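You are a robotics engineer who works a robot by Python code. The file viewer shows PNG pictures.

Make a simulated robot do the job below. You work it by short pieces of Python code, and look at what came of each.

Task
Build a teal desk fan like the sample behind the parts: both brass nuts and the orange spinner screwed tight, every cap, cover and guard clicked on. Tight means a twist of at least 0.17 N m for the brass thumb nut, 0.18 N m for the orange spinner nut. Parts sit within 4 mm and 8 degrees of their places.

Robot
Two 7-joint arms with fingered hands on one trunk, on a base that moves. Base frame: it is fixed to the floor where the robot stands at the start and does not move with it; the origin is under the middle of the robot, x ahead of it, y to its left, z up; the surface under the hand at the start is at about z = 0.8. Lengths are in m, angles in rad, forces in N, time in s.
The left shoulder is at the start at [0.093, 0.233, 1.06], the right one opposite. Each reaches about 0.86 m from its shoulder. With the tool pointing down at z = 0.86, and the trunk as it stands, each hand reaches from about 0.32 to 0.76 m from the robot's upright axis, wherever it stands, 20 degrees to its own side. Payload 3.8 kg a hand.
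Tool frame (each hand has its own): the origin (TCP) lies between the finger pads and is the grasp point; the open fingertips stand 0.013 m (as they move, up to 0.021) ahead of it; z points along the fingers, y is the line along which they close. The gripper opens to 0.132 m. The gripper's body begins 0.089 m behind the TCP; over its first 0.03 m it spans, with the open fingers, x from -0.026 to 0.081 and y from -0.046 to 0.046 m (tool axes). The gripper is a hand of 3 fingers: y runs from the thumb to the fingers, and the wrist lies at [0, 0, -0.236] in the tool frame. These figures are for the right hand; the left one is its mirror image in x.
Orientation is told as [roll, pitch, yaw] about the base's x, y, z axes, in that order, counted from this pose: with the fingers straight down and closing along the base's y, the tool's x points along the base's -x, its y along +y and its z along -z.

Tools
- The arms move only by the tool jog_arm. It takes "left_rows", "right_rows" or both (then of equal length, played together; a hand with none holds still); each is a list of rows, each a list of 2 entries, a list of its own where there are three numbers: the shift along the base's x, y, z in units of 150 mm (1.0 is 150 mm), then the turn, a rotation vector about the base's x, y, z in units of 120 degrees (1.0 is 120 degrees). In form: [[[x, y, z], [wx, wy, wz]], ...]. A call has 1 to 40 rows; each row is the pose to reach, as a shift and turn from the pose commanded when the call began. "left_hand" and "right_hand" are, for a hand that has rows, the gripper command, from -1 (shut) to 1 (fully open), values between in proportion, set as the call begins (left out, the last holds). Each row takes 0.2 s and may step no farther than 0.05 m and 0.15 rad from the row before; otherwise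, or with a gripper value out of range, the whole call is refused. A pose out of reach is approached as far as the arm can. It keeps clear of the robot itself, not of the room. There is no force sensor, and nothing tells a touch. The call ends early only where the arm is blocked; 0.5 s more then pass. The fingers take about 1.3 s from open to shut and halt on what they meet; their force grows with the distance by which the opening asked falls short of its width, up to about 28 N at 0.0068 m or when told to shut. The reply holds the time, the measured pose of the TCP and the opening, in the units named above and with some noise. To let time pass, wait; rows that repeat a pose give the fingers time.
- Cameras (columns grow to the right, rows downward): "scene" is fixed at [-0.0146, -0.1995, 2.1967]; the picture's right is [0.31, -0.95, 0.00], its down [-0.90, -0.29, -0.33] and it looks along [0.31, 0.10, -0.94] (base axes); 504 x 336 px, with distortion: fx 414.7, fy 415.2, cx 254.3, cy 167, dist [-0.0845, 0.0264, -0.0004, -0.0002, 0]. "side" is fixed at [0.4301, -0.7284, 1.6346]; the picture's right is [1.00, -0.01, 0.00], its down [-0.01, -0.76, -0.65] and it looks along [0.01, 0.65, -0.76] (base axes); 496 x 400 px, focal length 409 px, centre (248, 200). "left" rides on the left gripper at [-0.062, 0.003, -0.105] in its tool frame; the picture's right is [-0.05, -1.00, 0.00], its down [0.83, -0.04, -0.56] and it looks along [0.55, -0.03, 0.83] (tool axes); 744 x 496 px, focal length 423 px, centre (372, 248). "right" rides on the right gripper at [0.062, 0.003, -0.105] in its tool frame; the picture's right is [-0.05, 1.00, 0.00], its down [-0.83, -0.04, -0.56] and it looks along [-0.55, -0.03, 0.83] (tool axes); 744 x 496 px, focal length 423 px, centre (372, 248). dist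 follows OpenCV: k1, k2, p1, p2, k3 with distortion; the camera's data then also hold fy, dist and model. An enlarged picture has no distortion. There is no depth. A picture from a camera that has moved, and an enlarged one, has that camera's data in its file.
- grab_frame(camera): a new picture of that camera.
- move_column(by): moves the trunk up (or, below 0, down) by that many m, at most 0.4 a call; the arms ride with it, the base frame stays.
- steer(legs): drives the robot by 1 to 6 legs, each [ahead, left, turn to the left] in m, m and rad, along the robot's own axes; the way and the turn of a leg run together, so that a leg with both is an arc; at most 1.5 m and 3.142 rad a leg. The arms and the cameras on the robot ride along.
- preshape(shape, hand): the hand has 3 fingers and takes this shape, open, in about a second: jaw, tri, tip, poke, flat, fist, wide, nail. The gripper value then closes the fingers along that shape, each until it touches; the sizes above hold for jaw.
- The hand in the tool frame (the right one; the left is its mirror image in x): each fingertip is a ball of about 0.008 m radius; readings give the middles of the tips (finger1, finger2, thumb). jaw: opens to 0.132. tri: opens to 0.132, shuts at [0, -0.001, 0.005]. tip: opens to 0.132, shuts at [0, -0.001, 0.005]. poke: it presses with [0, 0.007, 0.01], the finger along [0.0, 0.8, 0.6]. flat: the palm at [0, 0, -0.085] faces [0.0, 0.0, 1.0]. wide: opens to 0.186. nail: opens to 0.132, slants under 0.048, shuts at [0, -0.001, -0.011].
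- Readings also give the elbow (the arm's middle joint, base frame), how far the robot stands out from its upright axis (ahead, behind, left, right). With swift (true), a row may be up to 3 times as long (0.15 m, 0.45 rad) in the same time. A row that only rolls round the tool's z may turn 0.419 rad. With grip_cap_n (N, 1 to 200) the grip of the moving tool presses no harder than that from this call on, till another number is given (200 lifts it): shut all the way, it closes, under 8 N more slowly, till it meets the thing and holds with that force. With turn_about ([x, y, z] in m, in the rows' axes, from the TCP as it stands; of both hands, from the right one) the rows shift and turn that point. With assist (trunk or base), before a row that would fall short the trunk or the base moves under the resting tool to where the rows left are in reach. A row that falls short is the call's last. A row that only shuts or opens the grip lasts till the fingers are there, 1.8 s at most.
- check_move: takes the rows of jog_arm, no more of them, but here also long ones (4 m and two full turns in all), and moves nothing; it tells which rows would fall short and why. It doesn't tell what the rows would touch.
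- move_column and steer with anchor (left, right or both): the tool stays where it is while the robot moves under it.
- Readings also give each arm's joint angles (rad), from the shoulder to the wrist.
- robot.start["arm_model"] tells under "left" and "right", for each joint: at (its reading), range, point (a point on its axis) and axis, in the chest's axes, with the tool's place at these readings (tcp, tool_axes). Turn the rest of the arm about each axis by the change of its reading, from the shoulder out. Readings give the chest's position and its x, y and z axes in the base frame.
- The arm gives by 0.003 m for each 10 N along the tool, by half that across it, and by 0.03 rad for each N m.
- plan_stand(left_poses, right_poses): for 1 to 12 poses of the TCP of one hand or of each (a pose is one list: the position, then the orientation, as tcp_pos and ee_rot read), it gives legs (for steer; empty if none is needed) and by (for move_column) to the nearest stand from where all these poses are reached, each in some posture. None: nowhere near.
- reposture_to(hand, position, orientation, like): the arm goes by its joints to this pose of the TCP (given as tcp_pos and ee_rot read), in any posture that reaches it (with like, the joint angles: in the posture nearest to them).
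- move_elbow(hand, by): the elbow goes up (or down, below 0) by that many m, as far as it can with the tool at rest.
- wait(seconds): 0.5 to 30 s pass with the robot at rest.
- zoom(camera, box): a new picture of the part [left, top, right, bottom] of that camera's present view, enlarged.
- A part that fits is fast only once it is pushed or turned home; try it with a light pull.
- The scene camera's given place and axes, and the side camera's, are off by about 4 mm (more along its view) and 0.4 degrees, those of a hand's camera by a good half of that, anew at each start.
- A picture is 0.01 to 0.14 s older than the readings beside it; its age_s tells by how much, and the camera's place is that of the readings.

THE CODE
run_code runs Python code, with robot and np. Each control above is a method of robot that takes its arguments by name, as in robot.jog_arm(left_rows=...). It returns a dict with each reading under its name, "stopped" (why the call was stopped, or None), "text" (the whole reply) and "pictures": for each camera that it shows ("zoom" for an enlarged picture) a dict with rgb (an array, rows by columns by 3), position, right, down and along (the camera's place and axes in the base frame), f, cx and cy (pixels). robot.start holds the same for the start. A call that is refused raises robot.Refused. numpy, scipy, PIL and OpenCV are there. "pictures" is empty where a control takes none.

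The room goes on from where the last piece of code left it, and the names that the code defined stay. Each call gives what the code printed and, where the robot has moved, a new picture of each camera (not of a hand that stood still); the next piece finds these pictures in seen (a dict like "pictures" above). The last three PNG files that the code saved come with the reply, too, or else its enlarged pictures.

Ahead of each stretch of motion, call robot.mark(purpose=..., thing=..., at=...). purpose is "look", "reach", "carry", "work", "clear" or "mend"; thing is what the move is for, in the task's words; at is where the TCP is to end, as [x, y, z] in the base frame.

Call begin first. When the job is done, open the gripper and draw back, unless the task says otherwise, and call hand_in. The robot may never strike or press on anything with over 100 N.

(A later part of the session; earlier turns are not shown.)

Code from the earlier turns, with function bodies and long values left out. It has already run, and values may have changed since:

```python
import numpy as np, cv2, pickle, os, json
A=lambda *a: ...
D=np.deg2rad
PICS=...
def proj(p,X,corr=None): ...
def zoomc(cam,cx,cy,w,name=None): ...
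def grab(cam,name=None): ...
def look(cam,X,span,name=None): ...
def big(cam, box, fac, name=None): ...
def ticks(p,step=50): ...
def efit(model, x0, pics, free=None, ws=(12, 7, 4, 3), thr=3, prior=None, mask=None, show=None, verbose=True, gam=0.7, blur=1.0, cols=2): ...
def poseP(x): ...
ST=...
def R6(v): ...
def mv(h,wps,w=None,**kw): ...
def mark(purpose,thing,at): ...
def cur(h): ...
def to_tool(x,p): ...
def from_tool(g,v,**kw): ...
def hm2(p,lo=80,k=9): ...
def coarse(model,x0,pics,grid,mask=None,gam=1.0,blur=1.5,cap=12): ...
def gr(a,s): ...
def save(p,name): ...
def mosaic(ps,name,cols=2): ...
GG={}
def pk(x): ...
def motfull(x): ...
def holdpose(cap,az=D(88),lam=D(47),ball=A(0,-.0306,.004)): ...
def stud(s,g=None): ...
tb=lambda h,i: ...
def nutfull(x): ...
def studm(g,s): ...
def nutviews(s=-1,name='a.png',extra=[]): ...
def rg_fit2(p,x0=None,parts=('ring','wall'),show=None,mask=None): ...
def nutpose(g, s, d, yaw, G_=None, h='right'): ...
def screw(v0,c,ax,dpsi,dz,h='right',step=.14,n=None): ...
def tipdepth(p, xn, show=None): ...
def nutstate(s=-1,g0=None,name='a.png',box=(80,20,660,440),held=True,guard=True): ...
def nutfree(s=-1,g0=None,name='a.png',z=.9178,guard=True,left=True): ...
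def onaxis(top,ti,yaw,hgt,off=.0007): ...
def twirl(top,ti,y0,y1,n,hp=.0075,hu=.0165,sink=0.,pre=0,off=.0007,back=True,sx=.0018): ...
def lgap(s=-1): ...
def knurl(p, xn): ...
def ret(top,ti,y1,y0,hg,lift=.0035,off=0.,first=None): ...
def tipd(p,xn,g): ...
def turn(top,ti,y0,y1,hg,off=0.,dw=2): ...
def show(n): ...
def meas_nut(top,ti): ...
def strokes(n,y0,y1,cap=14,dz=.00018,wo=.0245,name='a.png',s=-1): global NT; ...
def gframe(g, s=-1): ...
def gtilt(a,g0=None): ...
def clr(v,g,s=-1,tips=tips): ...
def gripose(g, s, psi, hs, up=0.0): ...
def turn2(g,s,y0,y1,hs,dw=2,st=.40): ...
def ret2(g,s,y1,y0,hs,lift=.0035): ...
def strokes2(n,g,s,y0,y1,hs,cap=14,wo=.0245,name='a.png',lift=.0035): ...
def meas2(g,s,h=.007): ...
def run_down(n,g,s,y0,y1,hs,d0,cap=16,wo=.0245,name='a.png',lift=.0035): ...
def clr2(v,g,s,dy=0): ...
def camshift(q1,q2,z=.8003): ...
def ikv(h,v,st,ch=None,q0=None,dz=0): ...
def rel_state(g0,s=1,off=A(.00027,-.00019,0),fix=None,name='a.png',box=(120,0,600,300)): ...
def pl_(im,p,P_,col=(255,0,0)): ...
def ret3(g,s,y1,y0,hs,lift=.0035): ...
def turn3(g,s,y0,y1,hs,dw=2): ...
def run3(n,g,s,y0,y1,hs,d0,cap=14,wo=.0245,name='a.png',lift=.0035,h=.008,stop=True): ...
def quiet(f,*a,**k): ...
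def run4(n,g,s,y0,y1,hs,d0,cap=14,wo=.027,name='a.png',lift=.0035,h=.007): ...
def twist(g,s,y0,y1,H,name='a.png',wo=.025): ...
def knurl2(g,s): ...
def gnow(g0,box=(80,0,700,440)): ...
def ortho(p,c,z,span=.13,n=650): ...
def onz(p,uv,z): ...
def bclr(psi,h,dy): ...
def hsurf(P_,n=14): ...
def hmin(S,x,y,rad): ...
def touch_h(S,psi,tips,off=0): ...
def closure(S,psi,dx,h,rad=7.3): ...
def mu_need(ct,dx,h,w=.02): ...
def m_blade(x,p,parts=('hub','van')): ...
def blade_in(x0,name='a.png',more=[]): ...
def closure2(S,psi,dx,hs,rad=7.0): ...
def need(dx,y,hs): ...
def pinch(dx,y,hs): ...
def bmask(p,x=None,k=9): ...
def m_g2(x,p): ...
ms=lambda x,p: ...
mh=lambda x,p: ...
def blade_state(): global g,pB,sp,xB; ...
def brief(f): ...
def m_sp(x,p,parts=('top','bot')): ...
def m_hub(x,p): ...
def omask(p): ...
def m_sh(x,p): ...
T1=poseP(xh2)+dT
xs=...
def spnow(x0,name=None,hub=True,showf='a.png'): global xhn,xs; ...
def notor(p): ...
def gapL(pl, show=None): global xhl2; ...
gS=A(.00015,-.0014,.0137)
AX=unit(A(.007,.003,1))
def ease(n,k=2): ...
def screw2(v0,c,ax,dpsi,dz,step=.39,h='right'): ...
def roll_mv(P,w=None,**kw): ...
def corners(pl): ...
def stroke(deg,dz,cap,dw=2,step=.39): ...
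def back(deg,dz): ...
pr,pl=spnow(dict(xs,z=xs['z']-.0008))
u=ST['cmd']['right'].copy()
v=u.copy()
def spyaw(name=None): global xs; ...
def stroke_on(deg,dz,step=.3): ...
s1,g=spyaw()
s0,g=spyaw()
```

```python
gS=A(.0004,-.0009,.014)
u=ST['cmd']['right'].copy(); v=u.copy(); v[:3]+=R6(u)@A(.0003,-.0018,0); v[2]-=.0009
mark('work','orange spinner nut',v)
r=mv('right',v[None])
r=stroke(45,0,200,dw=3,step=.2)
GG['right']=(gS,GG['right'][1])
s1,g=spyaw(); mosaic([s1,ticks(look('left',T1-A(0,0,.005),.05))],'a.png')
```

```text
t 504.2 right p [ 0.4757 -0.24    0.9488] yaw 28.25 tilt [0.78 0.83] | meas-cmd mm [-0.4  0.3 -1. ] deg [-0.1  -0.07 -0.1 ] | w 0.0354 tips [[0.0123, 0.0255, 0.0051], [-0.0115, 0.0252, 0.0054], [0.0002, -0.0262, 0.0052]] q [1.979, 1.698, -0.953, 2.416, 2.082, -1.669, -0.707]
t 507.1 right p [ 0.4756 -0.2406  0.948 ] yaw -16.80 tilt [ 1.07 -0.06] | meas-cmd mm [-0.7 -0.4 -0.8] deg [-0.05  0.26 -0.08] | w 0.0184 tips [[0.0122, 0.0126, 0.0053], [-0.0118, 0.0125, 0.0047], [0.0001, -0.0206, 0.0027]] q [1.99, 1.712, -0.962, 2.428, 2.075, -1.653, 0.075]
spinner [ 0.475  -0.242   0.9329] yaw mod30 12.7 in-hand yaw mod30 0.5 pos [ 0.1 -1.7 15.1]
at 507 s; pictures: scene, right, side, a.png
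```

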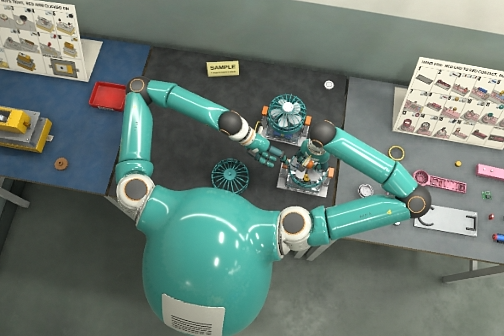

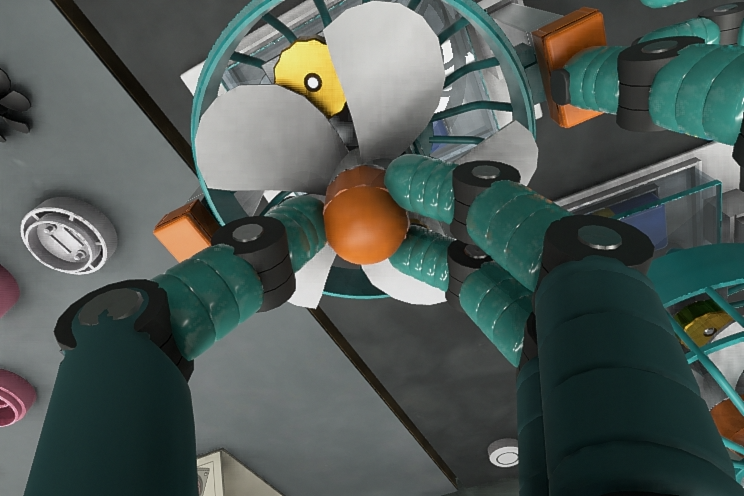

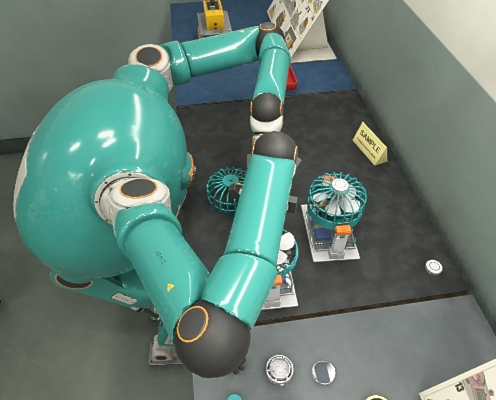

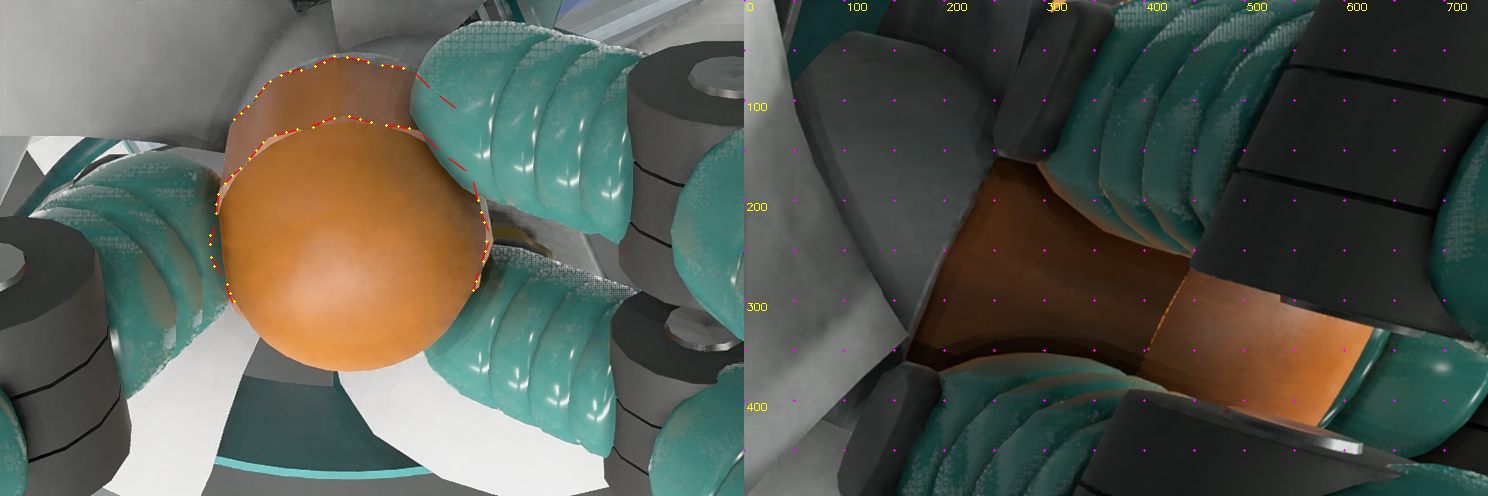

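```python
def bladeyaw(p,show=None):
    m=lambda x,p:m_blade(x,p,('van',)); x0=dict(x=.4757,y=-.2407,z=.9205,yaw=D(36),rx=0,ry=0)
    x=coarse(m,x0,[p],dict(x=gr(.002,.001),y=gr(.002,.001),yaw=gr(D(36),D(1))),hm2,gam=1.)
    x=efit(m,x,[p],free=['x','y','z','yaw'],ws=(5,3,3),mask=hm2,show=show,verbose=False,gam=1.,prior=dict(z=.001,yaw=.3)); print('blade',poseP(x),'yaw mod72 %.1f'%(np.degrees(x['yaw'])%72)); return x
sh=[]
for n in ['r_bl1','r_bl2']: bladeyaw(PICS[n],sh)
pb=big('right',[180,0,580,330],2,'r_bl3'); bladeyaw(pb,sh); mosaic(sh,'a.png')
```

```text
blade [ 0.4767 -0.2398  0.9206] yaw mod72 8.7
blade [ 0.4754 -0.2405  0.9207] yaw mod72 8.9
blade [ 0.4741 -0.2408  0.9208] yaw mod72 56.8
at 507 s; pictures: a.png
```

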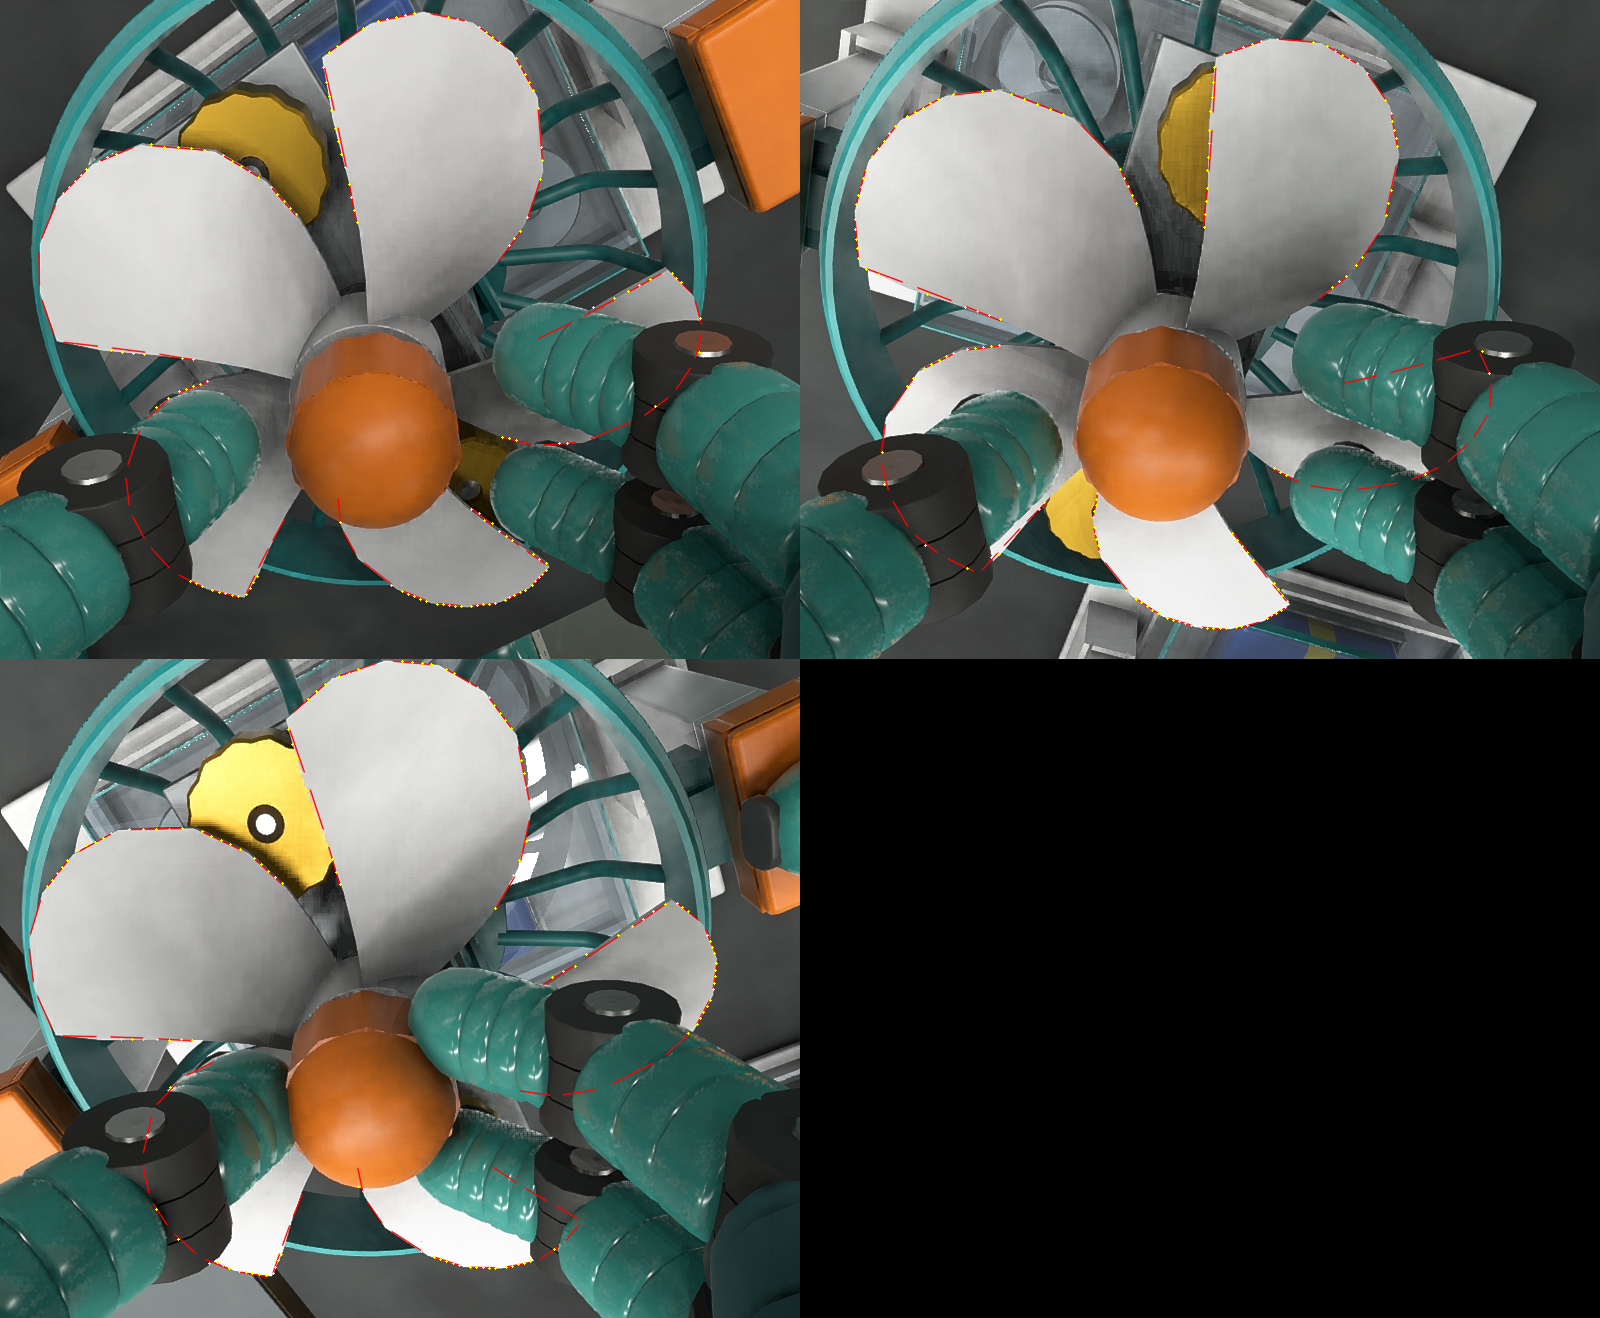

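```python
GG['right']=g
r=stroke_on(30,-.0002,.15)
s1,g=spyaw(); sh=[]; pb=big('right',[180,0,580,330],2); bladeyaw(pb,sh); mosaic([s1,sh[0]],'a.png')
```

```text
t 508.8 right p [ 0.4755 -0.24    0.9473] yaw -47.18 tilt [ 0.76 -0.5 ] | meas-cmd mm [-0.9  0.6 -1.3] deg [-0.43  0.27 -0.09] | w 0.0187 tips [[0.0122, 0.0126, 0.0053], [-0.0118, 0.0125, 0.0047], [0.0002, -0.0189, 0.0032]] q [2.025, 1.716, -1.009, 2.436, 2.065, -1.642, 0.604]
spinner [ 0.4747 -0.241   0.9317] yaw mod30 12.3 in-hand yaw mod30 0.5 pos [-0.2 -1.5 15.6]
blade [ 0.4741 -0.2394  0.9203] yaw mod72 26.8
at 509 s; pictures: scene, right, side, a.png
```

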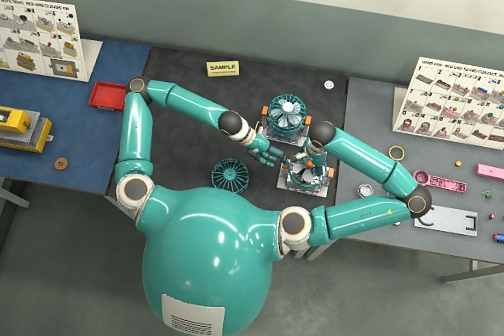

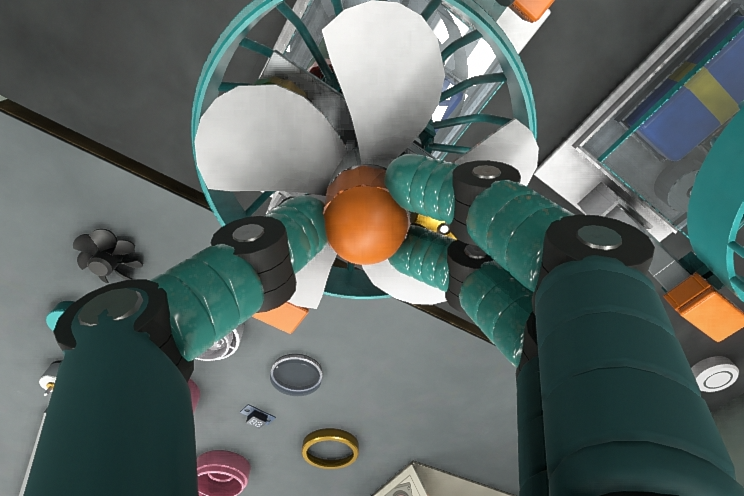

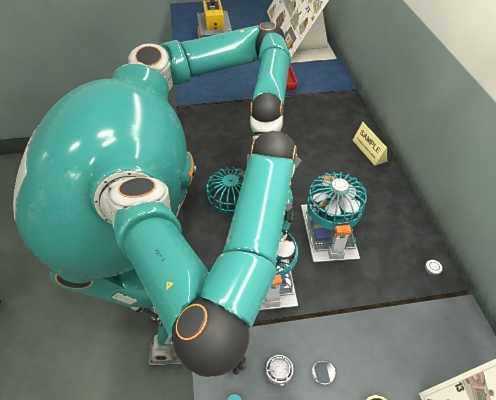

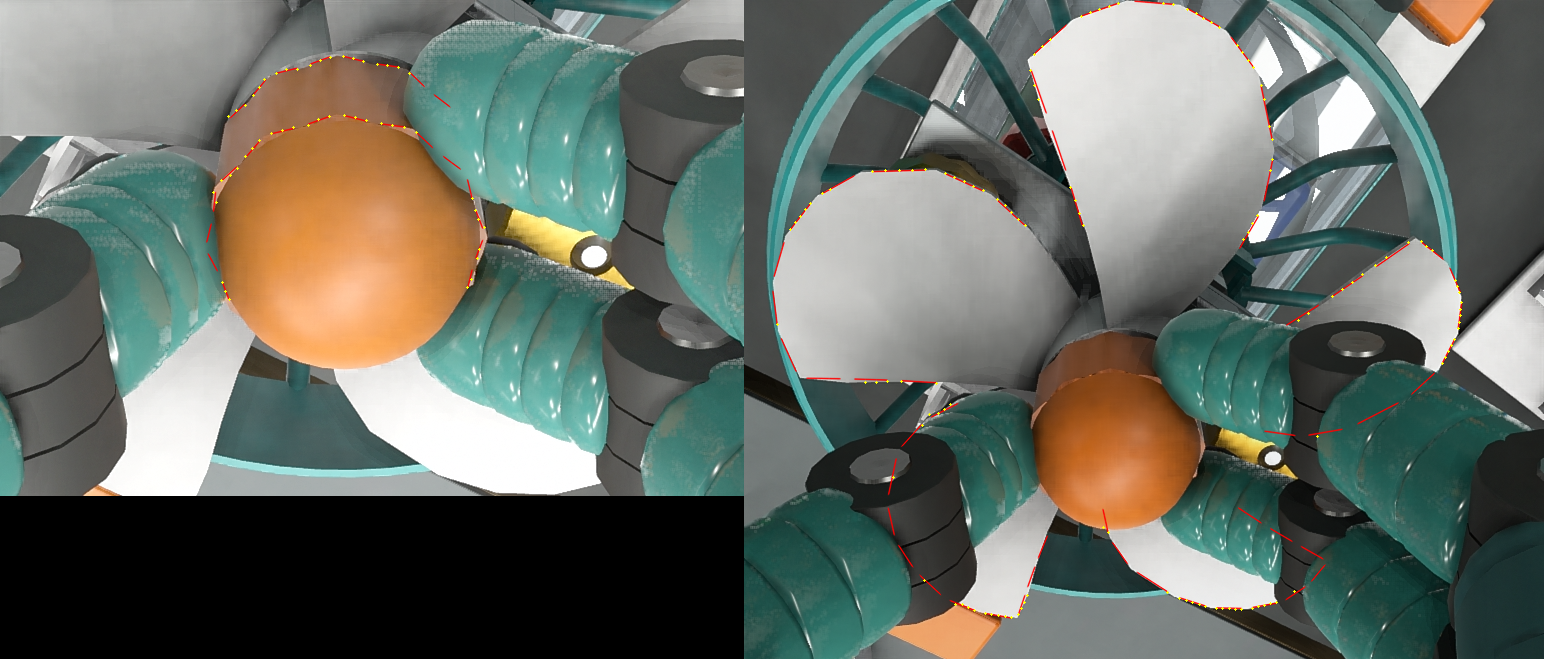

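```python
GG['right']=g
box=proj(grab('left'),T1-A(0,0,.014)); print(box)
def lside(): return zoomc('left',float(box[0]),float(box[1]),170)
l0=lside()
r=stroke_on(45,-.0001,.15)
s1,g=spyaw(); sh=[]; pb=big('right',[180,0,580,330],2); bladeyaw(pb,sh); l1=lside(); mosaic([s1,sh[0],ticks(l0),ticks(l1)],'a.png')
```

```text
[635.5061 135.8484]
t 510.7 right p [ 0.4772 -0.2417  0.9476] yaw -91.89 tilt [-0.28 -0.65] | meas-cmd mm [ 0.9 -0.5 -0.8] deg [-0.15 -0.01 -0.01] | w 0.0187 tips [[0.0122, 0.0126, 0.0053], [-0.0116, 0.0116, 0.0051], [0.0002, -0.0189, 0.0032]] q [2.039, 1.702, -1.021, 2.435, 2.056, -1.658, 1.4]
spinner [ 0.4759 -0.2416  0.9325] yaw mod30 28.1 in-hand yaw mod30 30.0 pos [ 0.1 -1.5 15.1]
blade [ 0.4765 -0.24    0.9207] yaw mod72 62.1
at 511 s; pictures: scene, right, side, a.png
```

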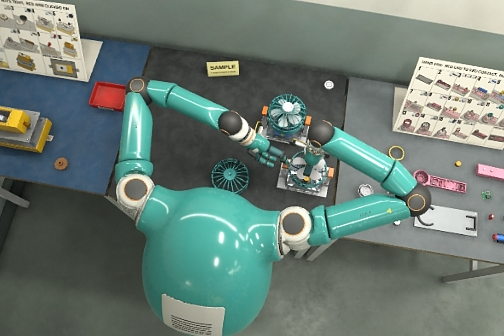

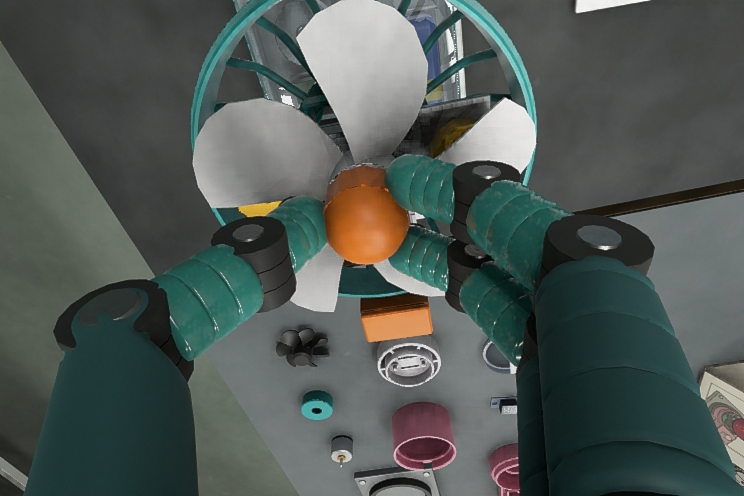

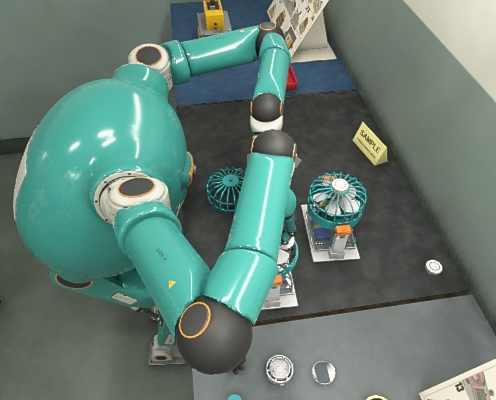

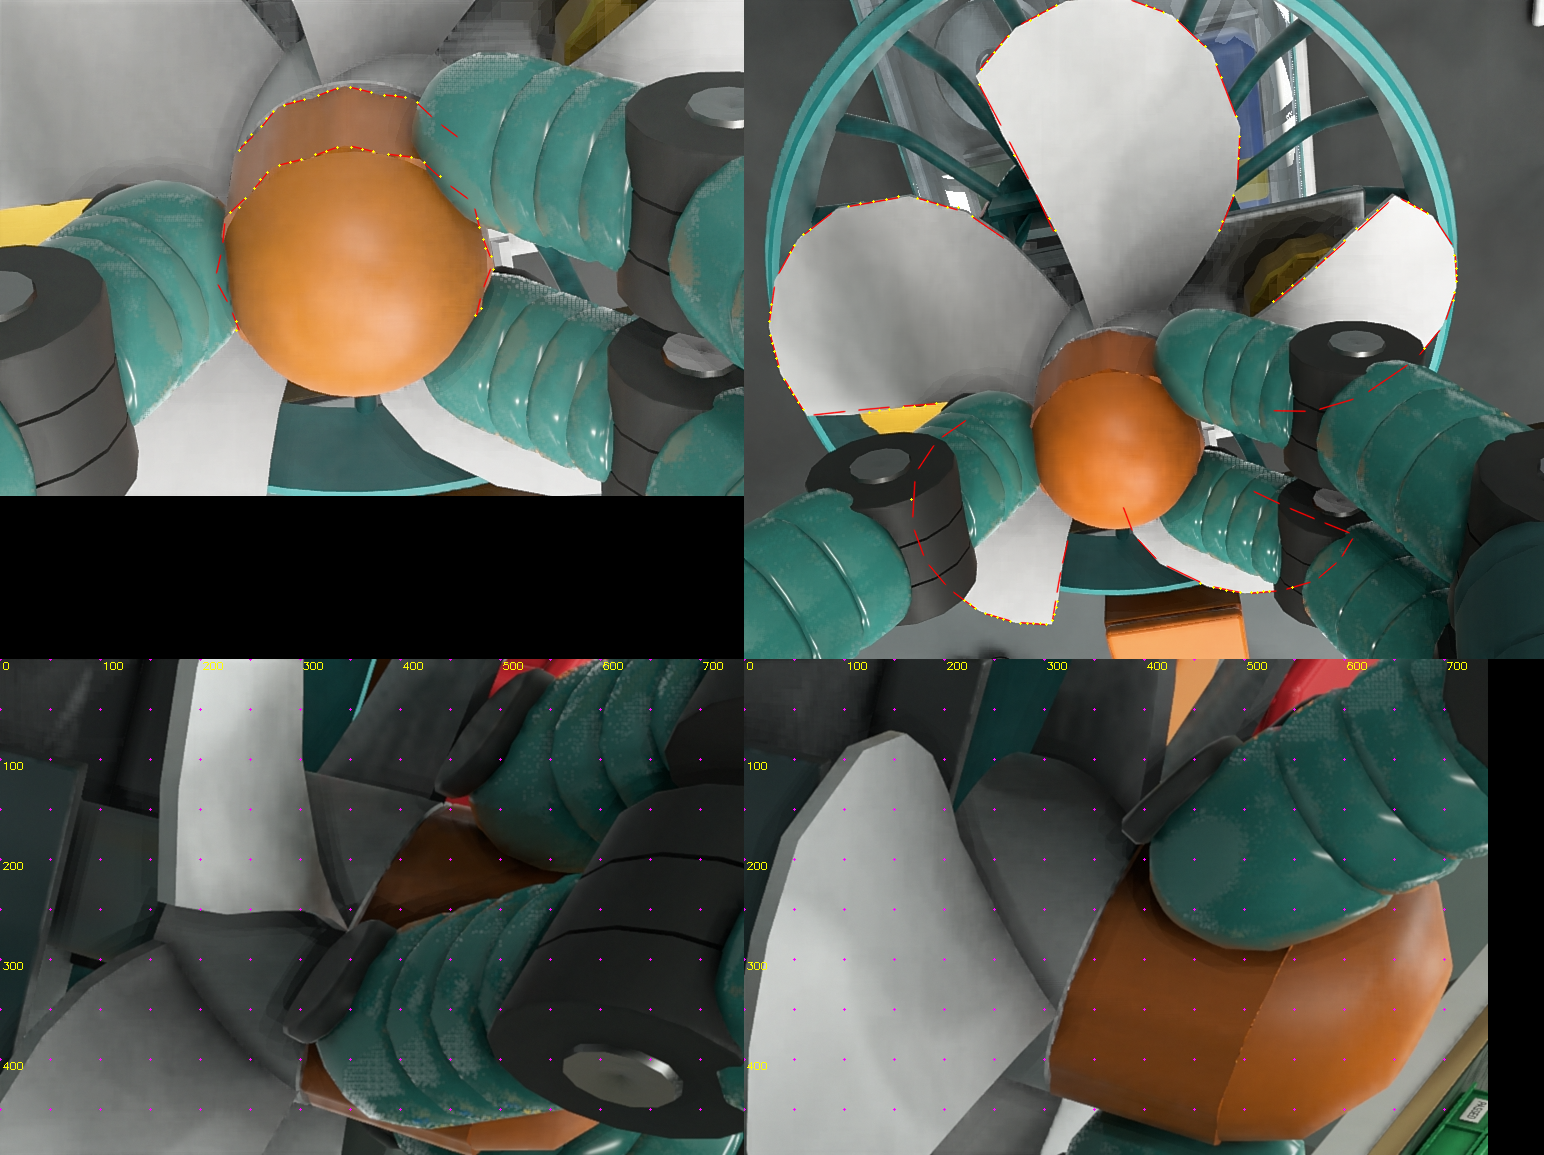

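```python
GG['right']=g
r=stroke_on(35,-.0001,.15)
s1,g=spyaw(); sh=[]; pb=big('right',[180,0,580,330],2); bladeyaw(pb,sh); l1=lside(); mosaic([s1,sh[0],ticks(l1)],'a.png')
```

```text
t 512.4 right p [ 0.4754 -0.2422  0.9465] yaw -127.03 tilt [-1.02 -0.63] | meas-cmd mm [-0.5 -0.7 -1.9] deg [-0.29 -0.16 -0.24] | w 0.0189 tips [[0.0122, 0.0126, 0.0053], [-0.0123, 0.0136, 0.0053], [0.0002, -0.0189, 0.0032]] q [2.093, 1.702, -1.086, 2.438, 2.053, -1.655, 2.014]
spinner [ 0.4748 -0.2411  0.9332] yaw mod30 24.8 in-hand yaw mod30 28.1 pos [ 0.6 -1.4 13.3]
blade [ 0.4754 -0.2401  0.9201] yaw mod72 59.8
at 512 s; pictures: scene, right, side, a.png
```

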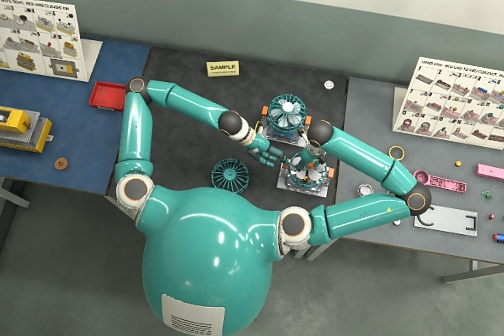

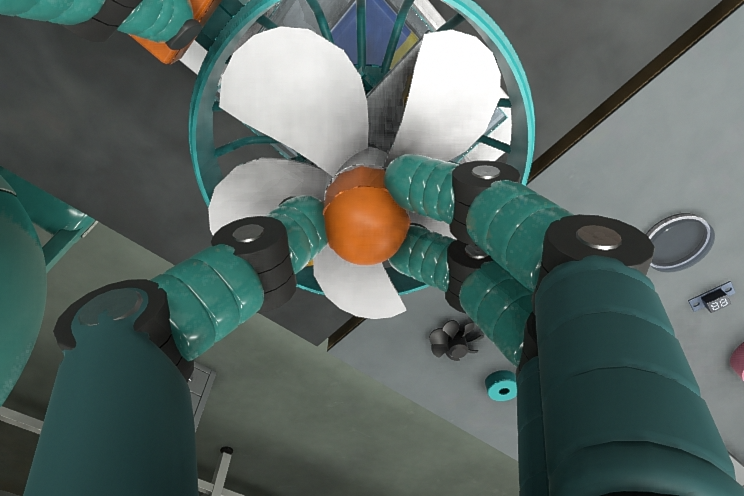

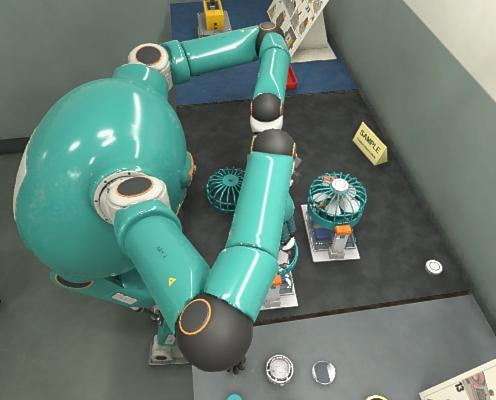

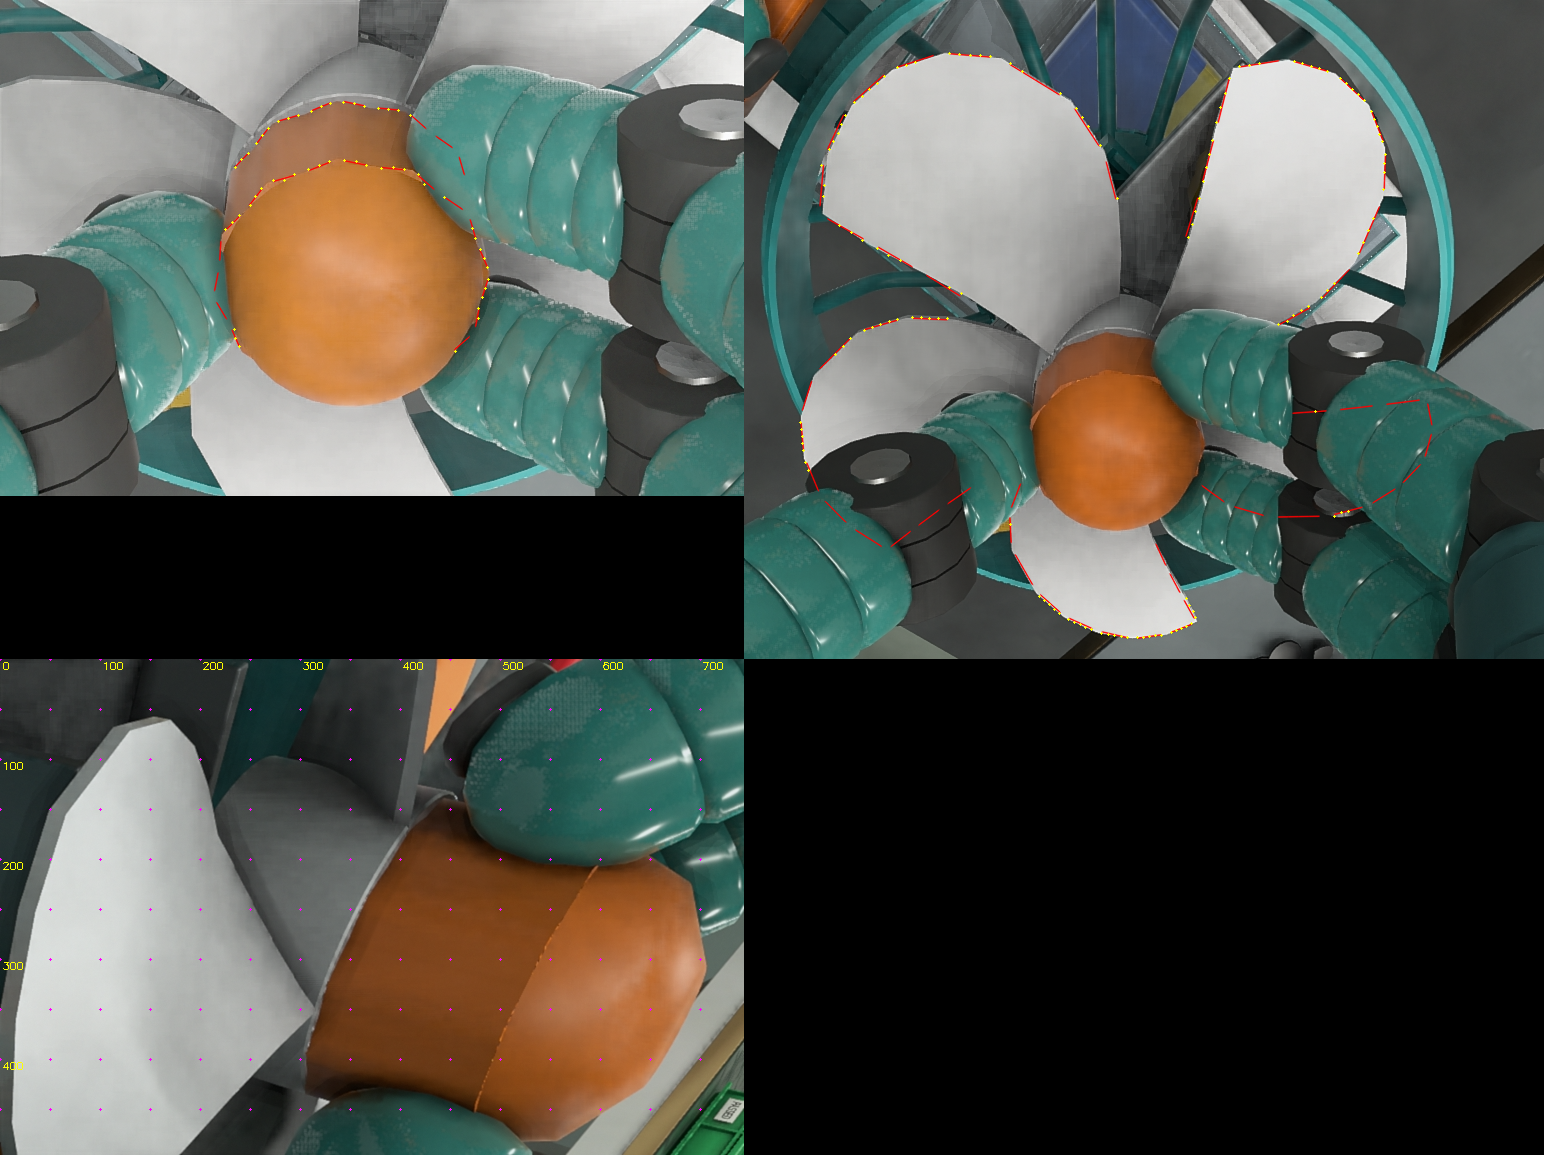

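```python
GG['right']=g
r=stroke_on(25,0,.15)
s1,g=spyaw(); sh=[]; pb=big('right',[180,0,580,330],2); bladeyaw(pb,sh); l1=lside(); mosaic([s1,sh[0],ticks(l1)],'a.png')
```

```text
t 513.7 right p [ 0.475  -0.2419  0.9474] yaw -151.72 tilt [-1.22 -0.2 ] | meas-cmd mm [-0.6 -0.3 -1. ] deg [ 0.03 -0.1  -0.17] | w 0.0188 tips [[0.0117, 0.0118, 0.0047], [-0.0123, 0.0136, 0.0053], [0.0002, -0.0189, 0.0032]] q [2.1, 1.696, -1.093, 2.436, 2.058, -1.66, 2.449]
spinner [ 0.4745 -0.2407  0.9338] yaw mod30 2.8 in-hand yaw mod30 25.5 pos [ 0.2 -1.5 13.6]
blade [ 0.4755 -0.24    0.9209] yaw mod72 58.3
at 514 s; pictures: scene, right, side, a.png
```

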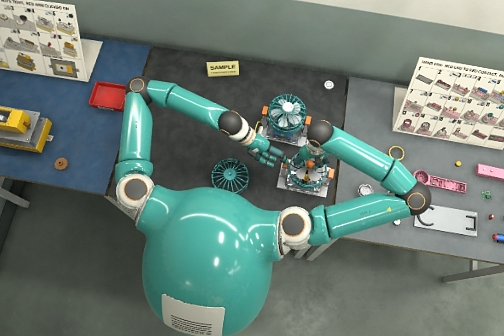

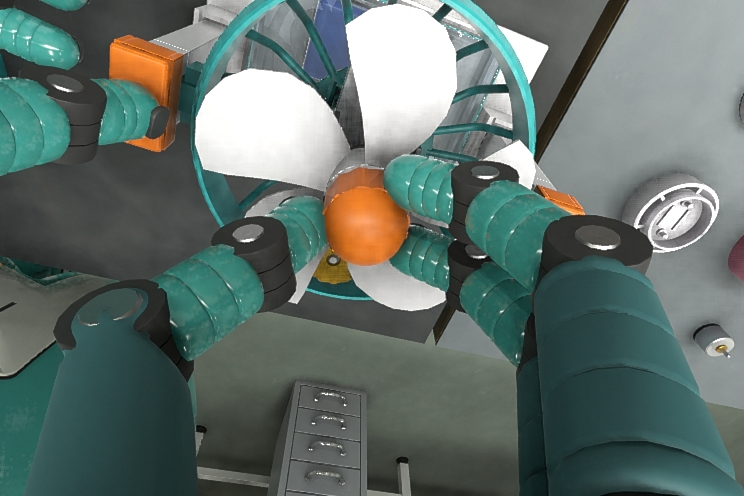

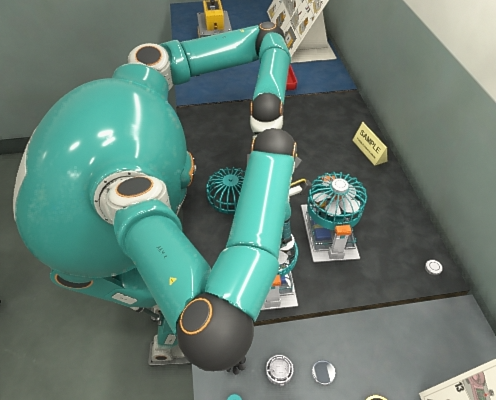

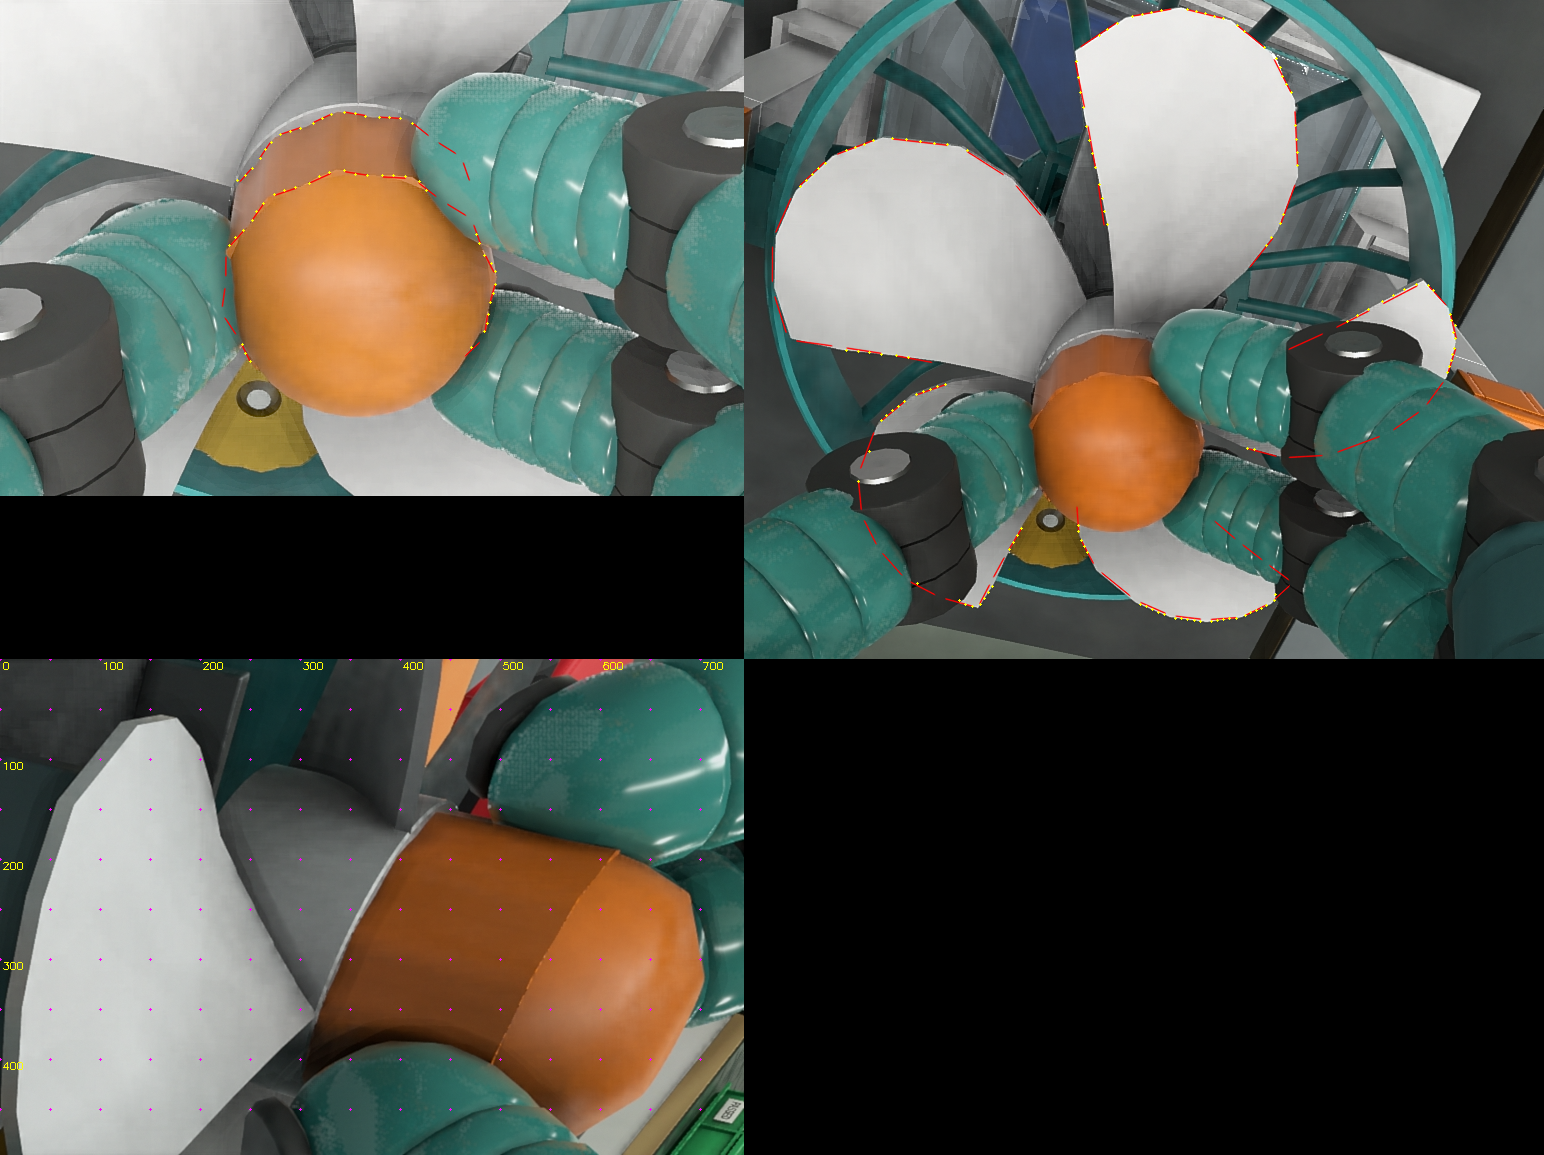

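```python
GG['right']=g
r=stroke_on(27,0,.15)
s1,g=spyaw(); sh=[]; pb=big('right',[180,0,580,330],2); bladeyaw(pb,sh); l1=lside(); mosaic([s1,sh[0],ticks(l1)],'a.png')
```

```text
t 515.3 right p [ 0.476  -0.2414  0.9477] yaw -178.86 tilt [-1.38  0.33] | meas-cmd mm [ 0.7  0.1 -0.7] deg [-0.12 -0.16 -0.12] | w 0.0192 tips [[0.0127, 0.008, 0.0023], [-0.0119, 0.0157, 0.0055], [0.0002, -0.0189, 0.0032]] q [2.107, 1.688, -1.105, 2.426, 2.063, -1.665, 2.92]
spinner [ 0.4733 -0.24    0.9351] yaw mod30 3.6 in-hand yaw mod30 27.6 pos [-2.6 -1.7 12.5]
blade [ 0.4736 -0.2405  0.9213] yaw mod72 59.1
at 515 s; pictures: scene, right, side, a.png
```

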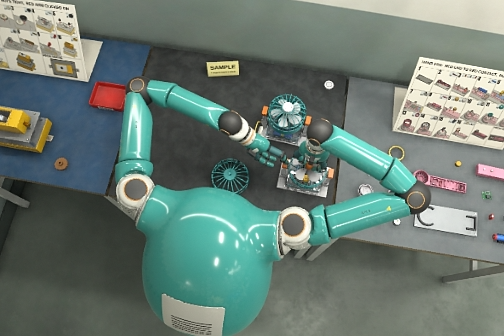

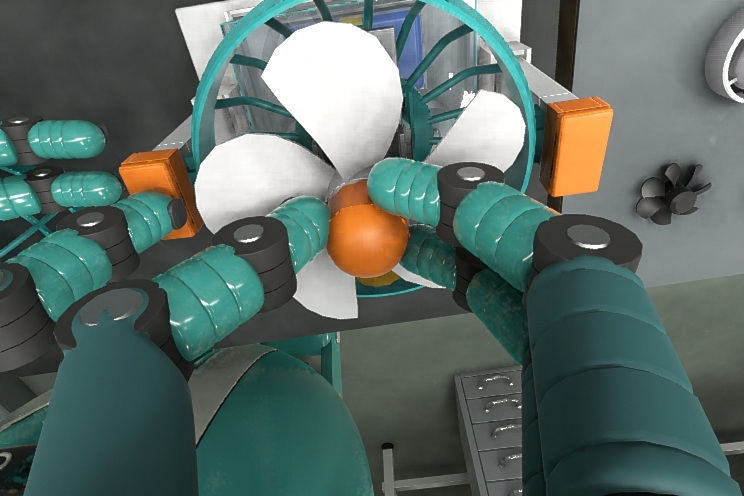

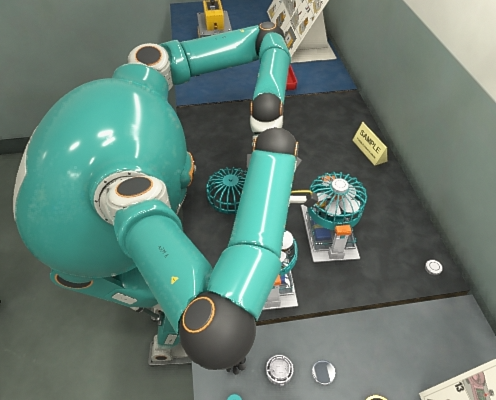

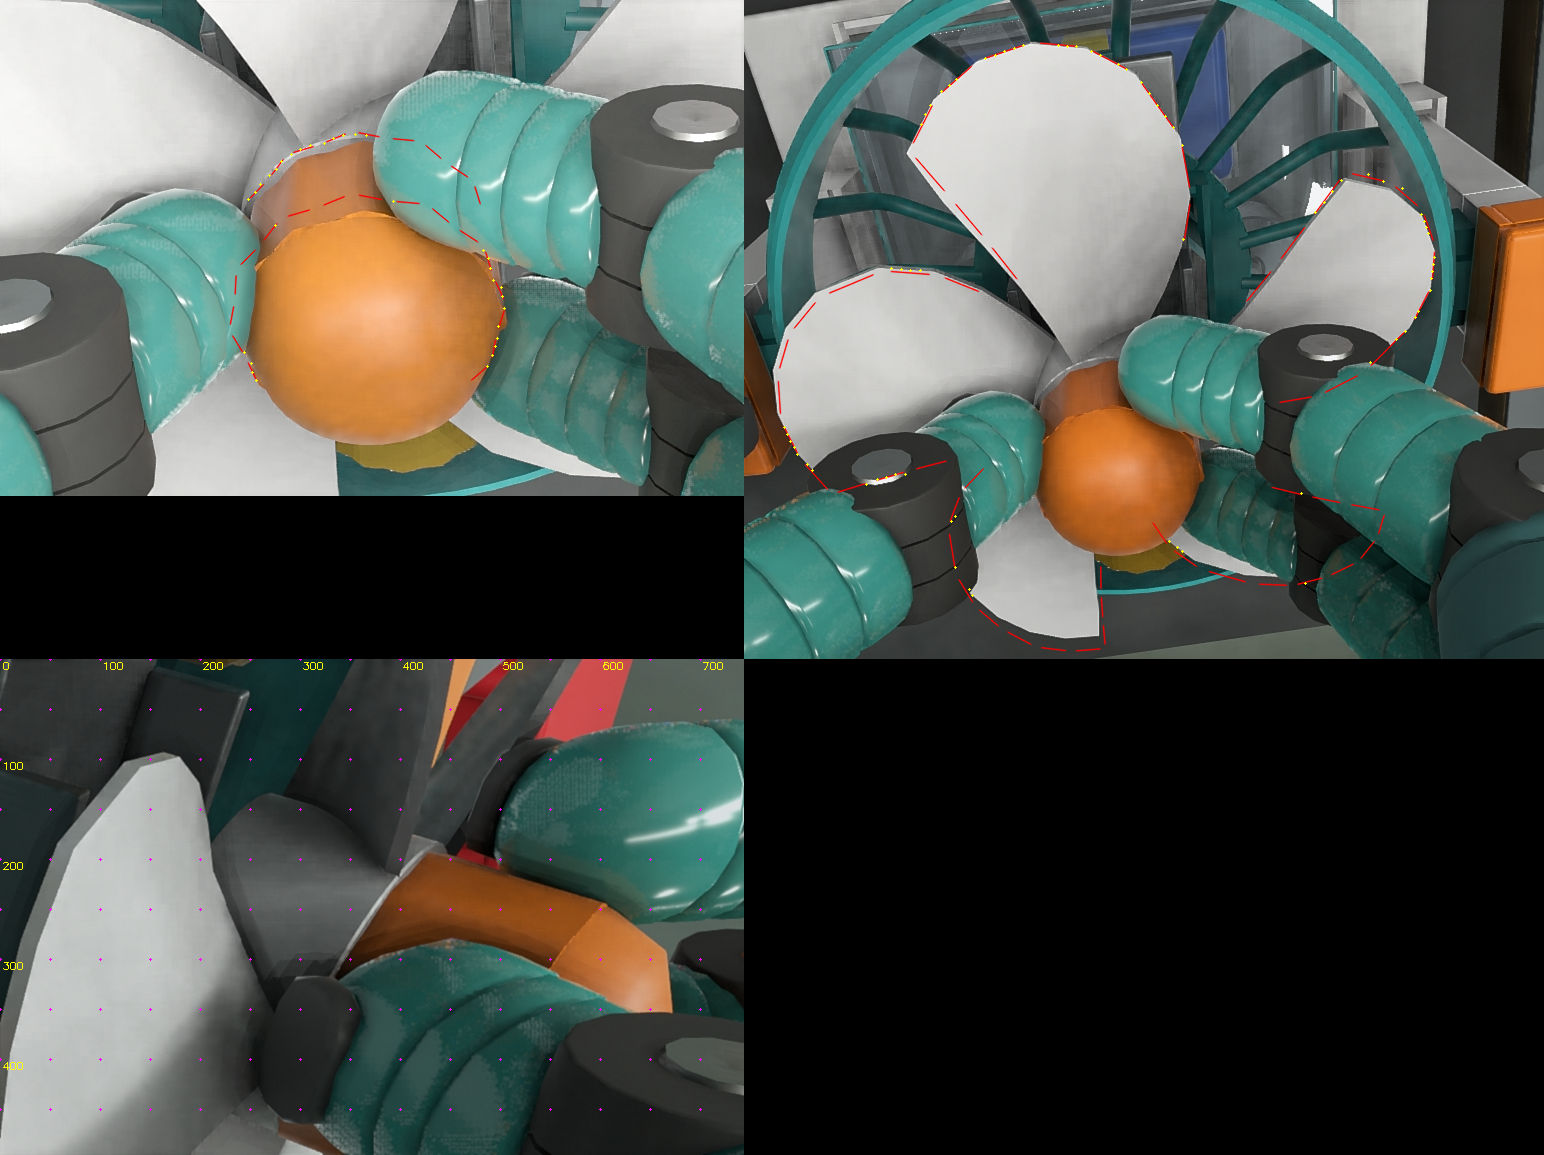

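```python
def full(cam,fac=2): return big(cam,[0,0,744,496],fac)
def relrot(p0,p1,mask=None,show=None,depth=None):
    # camera motion between two pictures from static background; returns rotation in tool axes (deg)
    g0=cv2.cvtColor(p0['rgb'],cv2.COLOR_RGB2GRAY); g1=cv2.cvtColor(p1['rgb'],cv2.COLOR_RGB2GRAY)
    g1=cv2.resize(g1,g0.shape[::-1]) if g1.shape!=g0.shape and 0 else g1
    h_,w_=min(g0.shape[0],g1.shape[0]),min(g0.shape[1],g1.shape[1]); g0=g0[:h_,:w_]; g1=g1[:h_,:w_]
    m=np.full(g0.shape,255,np.uint8) if mask is None else mask[:h_,:w_].astype(np.uint8)*255
    k=cv2.goodFeaturesToTrack(cv2.GaussianBlur(g0,(0,0),1),400,.02,10,mask=m,blockSize=7)
    k1,st,er=cv2.calcOpticalFlowPyrLK(g0,g1,k,None,winSize=(21,21),maxLevel=3); ok=st[:,0]>0
    a,b=k[ok,0]+.5,k1[ok,0]+.5
    if show:
        im=p0['rgb'].copy()
        for x,y in zip(a,b): cv2.line(im,tuple(x.astype(int)),tuple((x+10*(y-x)).astype(int)),(255,0,0),1); cv2.circle(im,tuple(x.astype(int)),2,(255,255,0),-1)
        save(im,show)
    return a,b
F0=full('right'); L0=full('left')
u=ST['cmd']['right'].copy()
mark('work','orange spinner nut',u)
r=mv('right',u[None],.034,contact='right'); ST['con']['right']=False
F1=full('right'); L1=full('left')
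a,b=relrot(F0,F1,show='b.png')
GG['right']=(gS,GG['right'][1]); s1,g=spyaw(); sh=[]; pb=big('right',[180,0,580,330],2); bladeyaw(pb,sh); mosaic([s1,sh[0]],'a.png')
```

```text
t 516.7 right p [ 0.4759 -0.2412  0.9489] yaw -178.96 tilt [-1.24  0.34] | meas-cmd mm [0.6 0.3 0.6] deg [-0.22 -0.02 -0.11] | w 0.034 tips [[0.0121, 0.0251, 0.0051], [-0.0119, 0.025, 0.006], [0.0, -0.026, 0.0038]] q [2.108, 1.691, -1.103, 2.426, 2.063, -1.663, 2.918]
spinner [ 0.4761 -0.2398  0.9342] yaw mod30 1.9 in-hand yaw mod30 29.1 pos [ 0.2 -1.7 14.8]
blade [ 0.4771 -0.2395  0.9208] yaw mod72 60.0
at 517 s; pictures: scene, right, side, b.png, a.png
```

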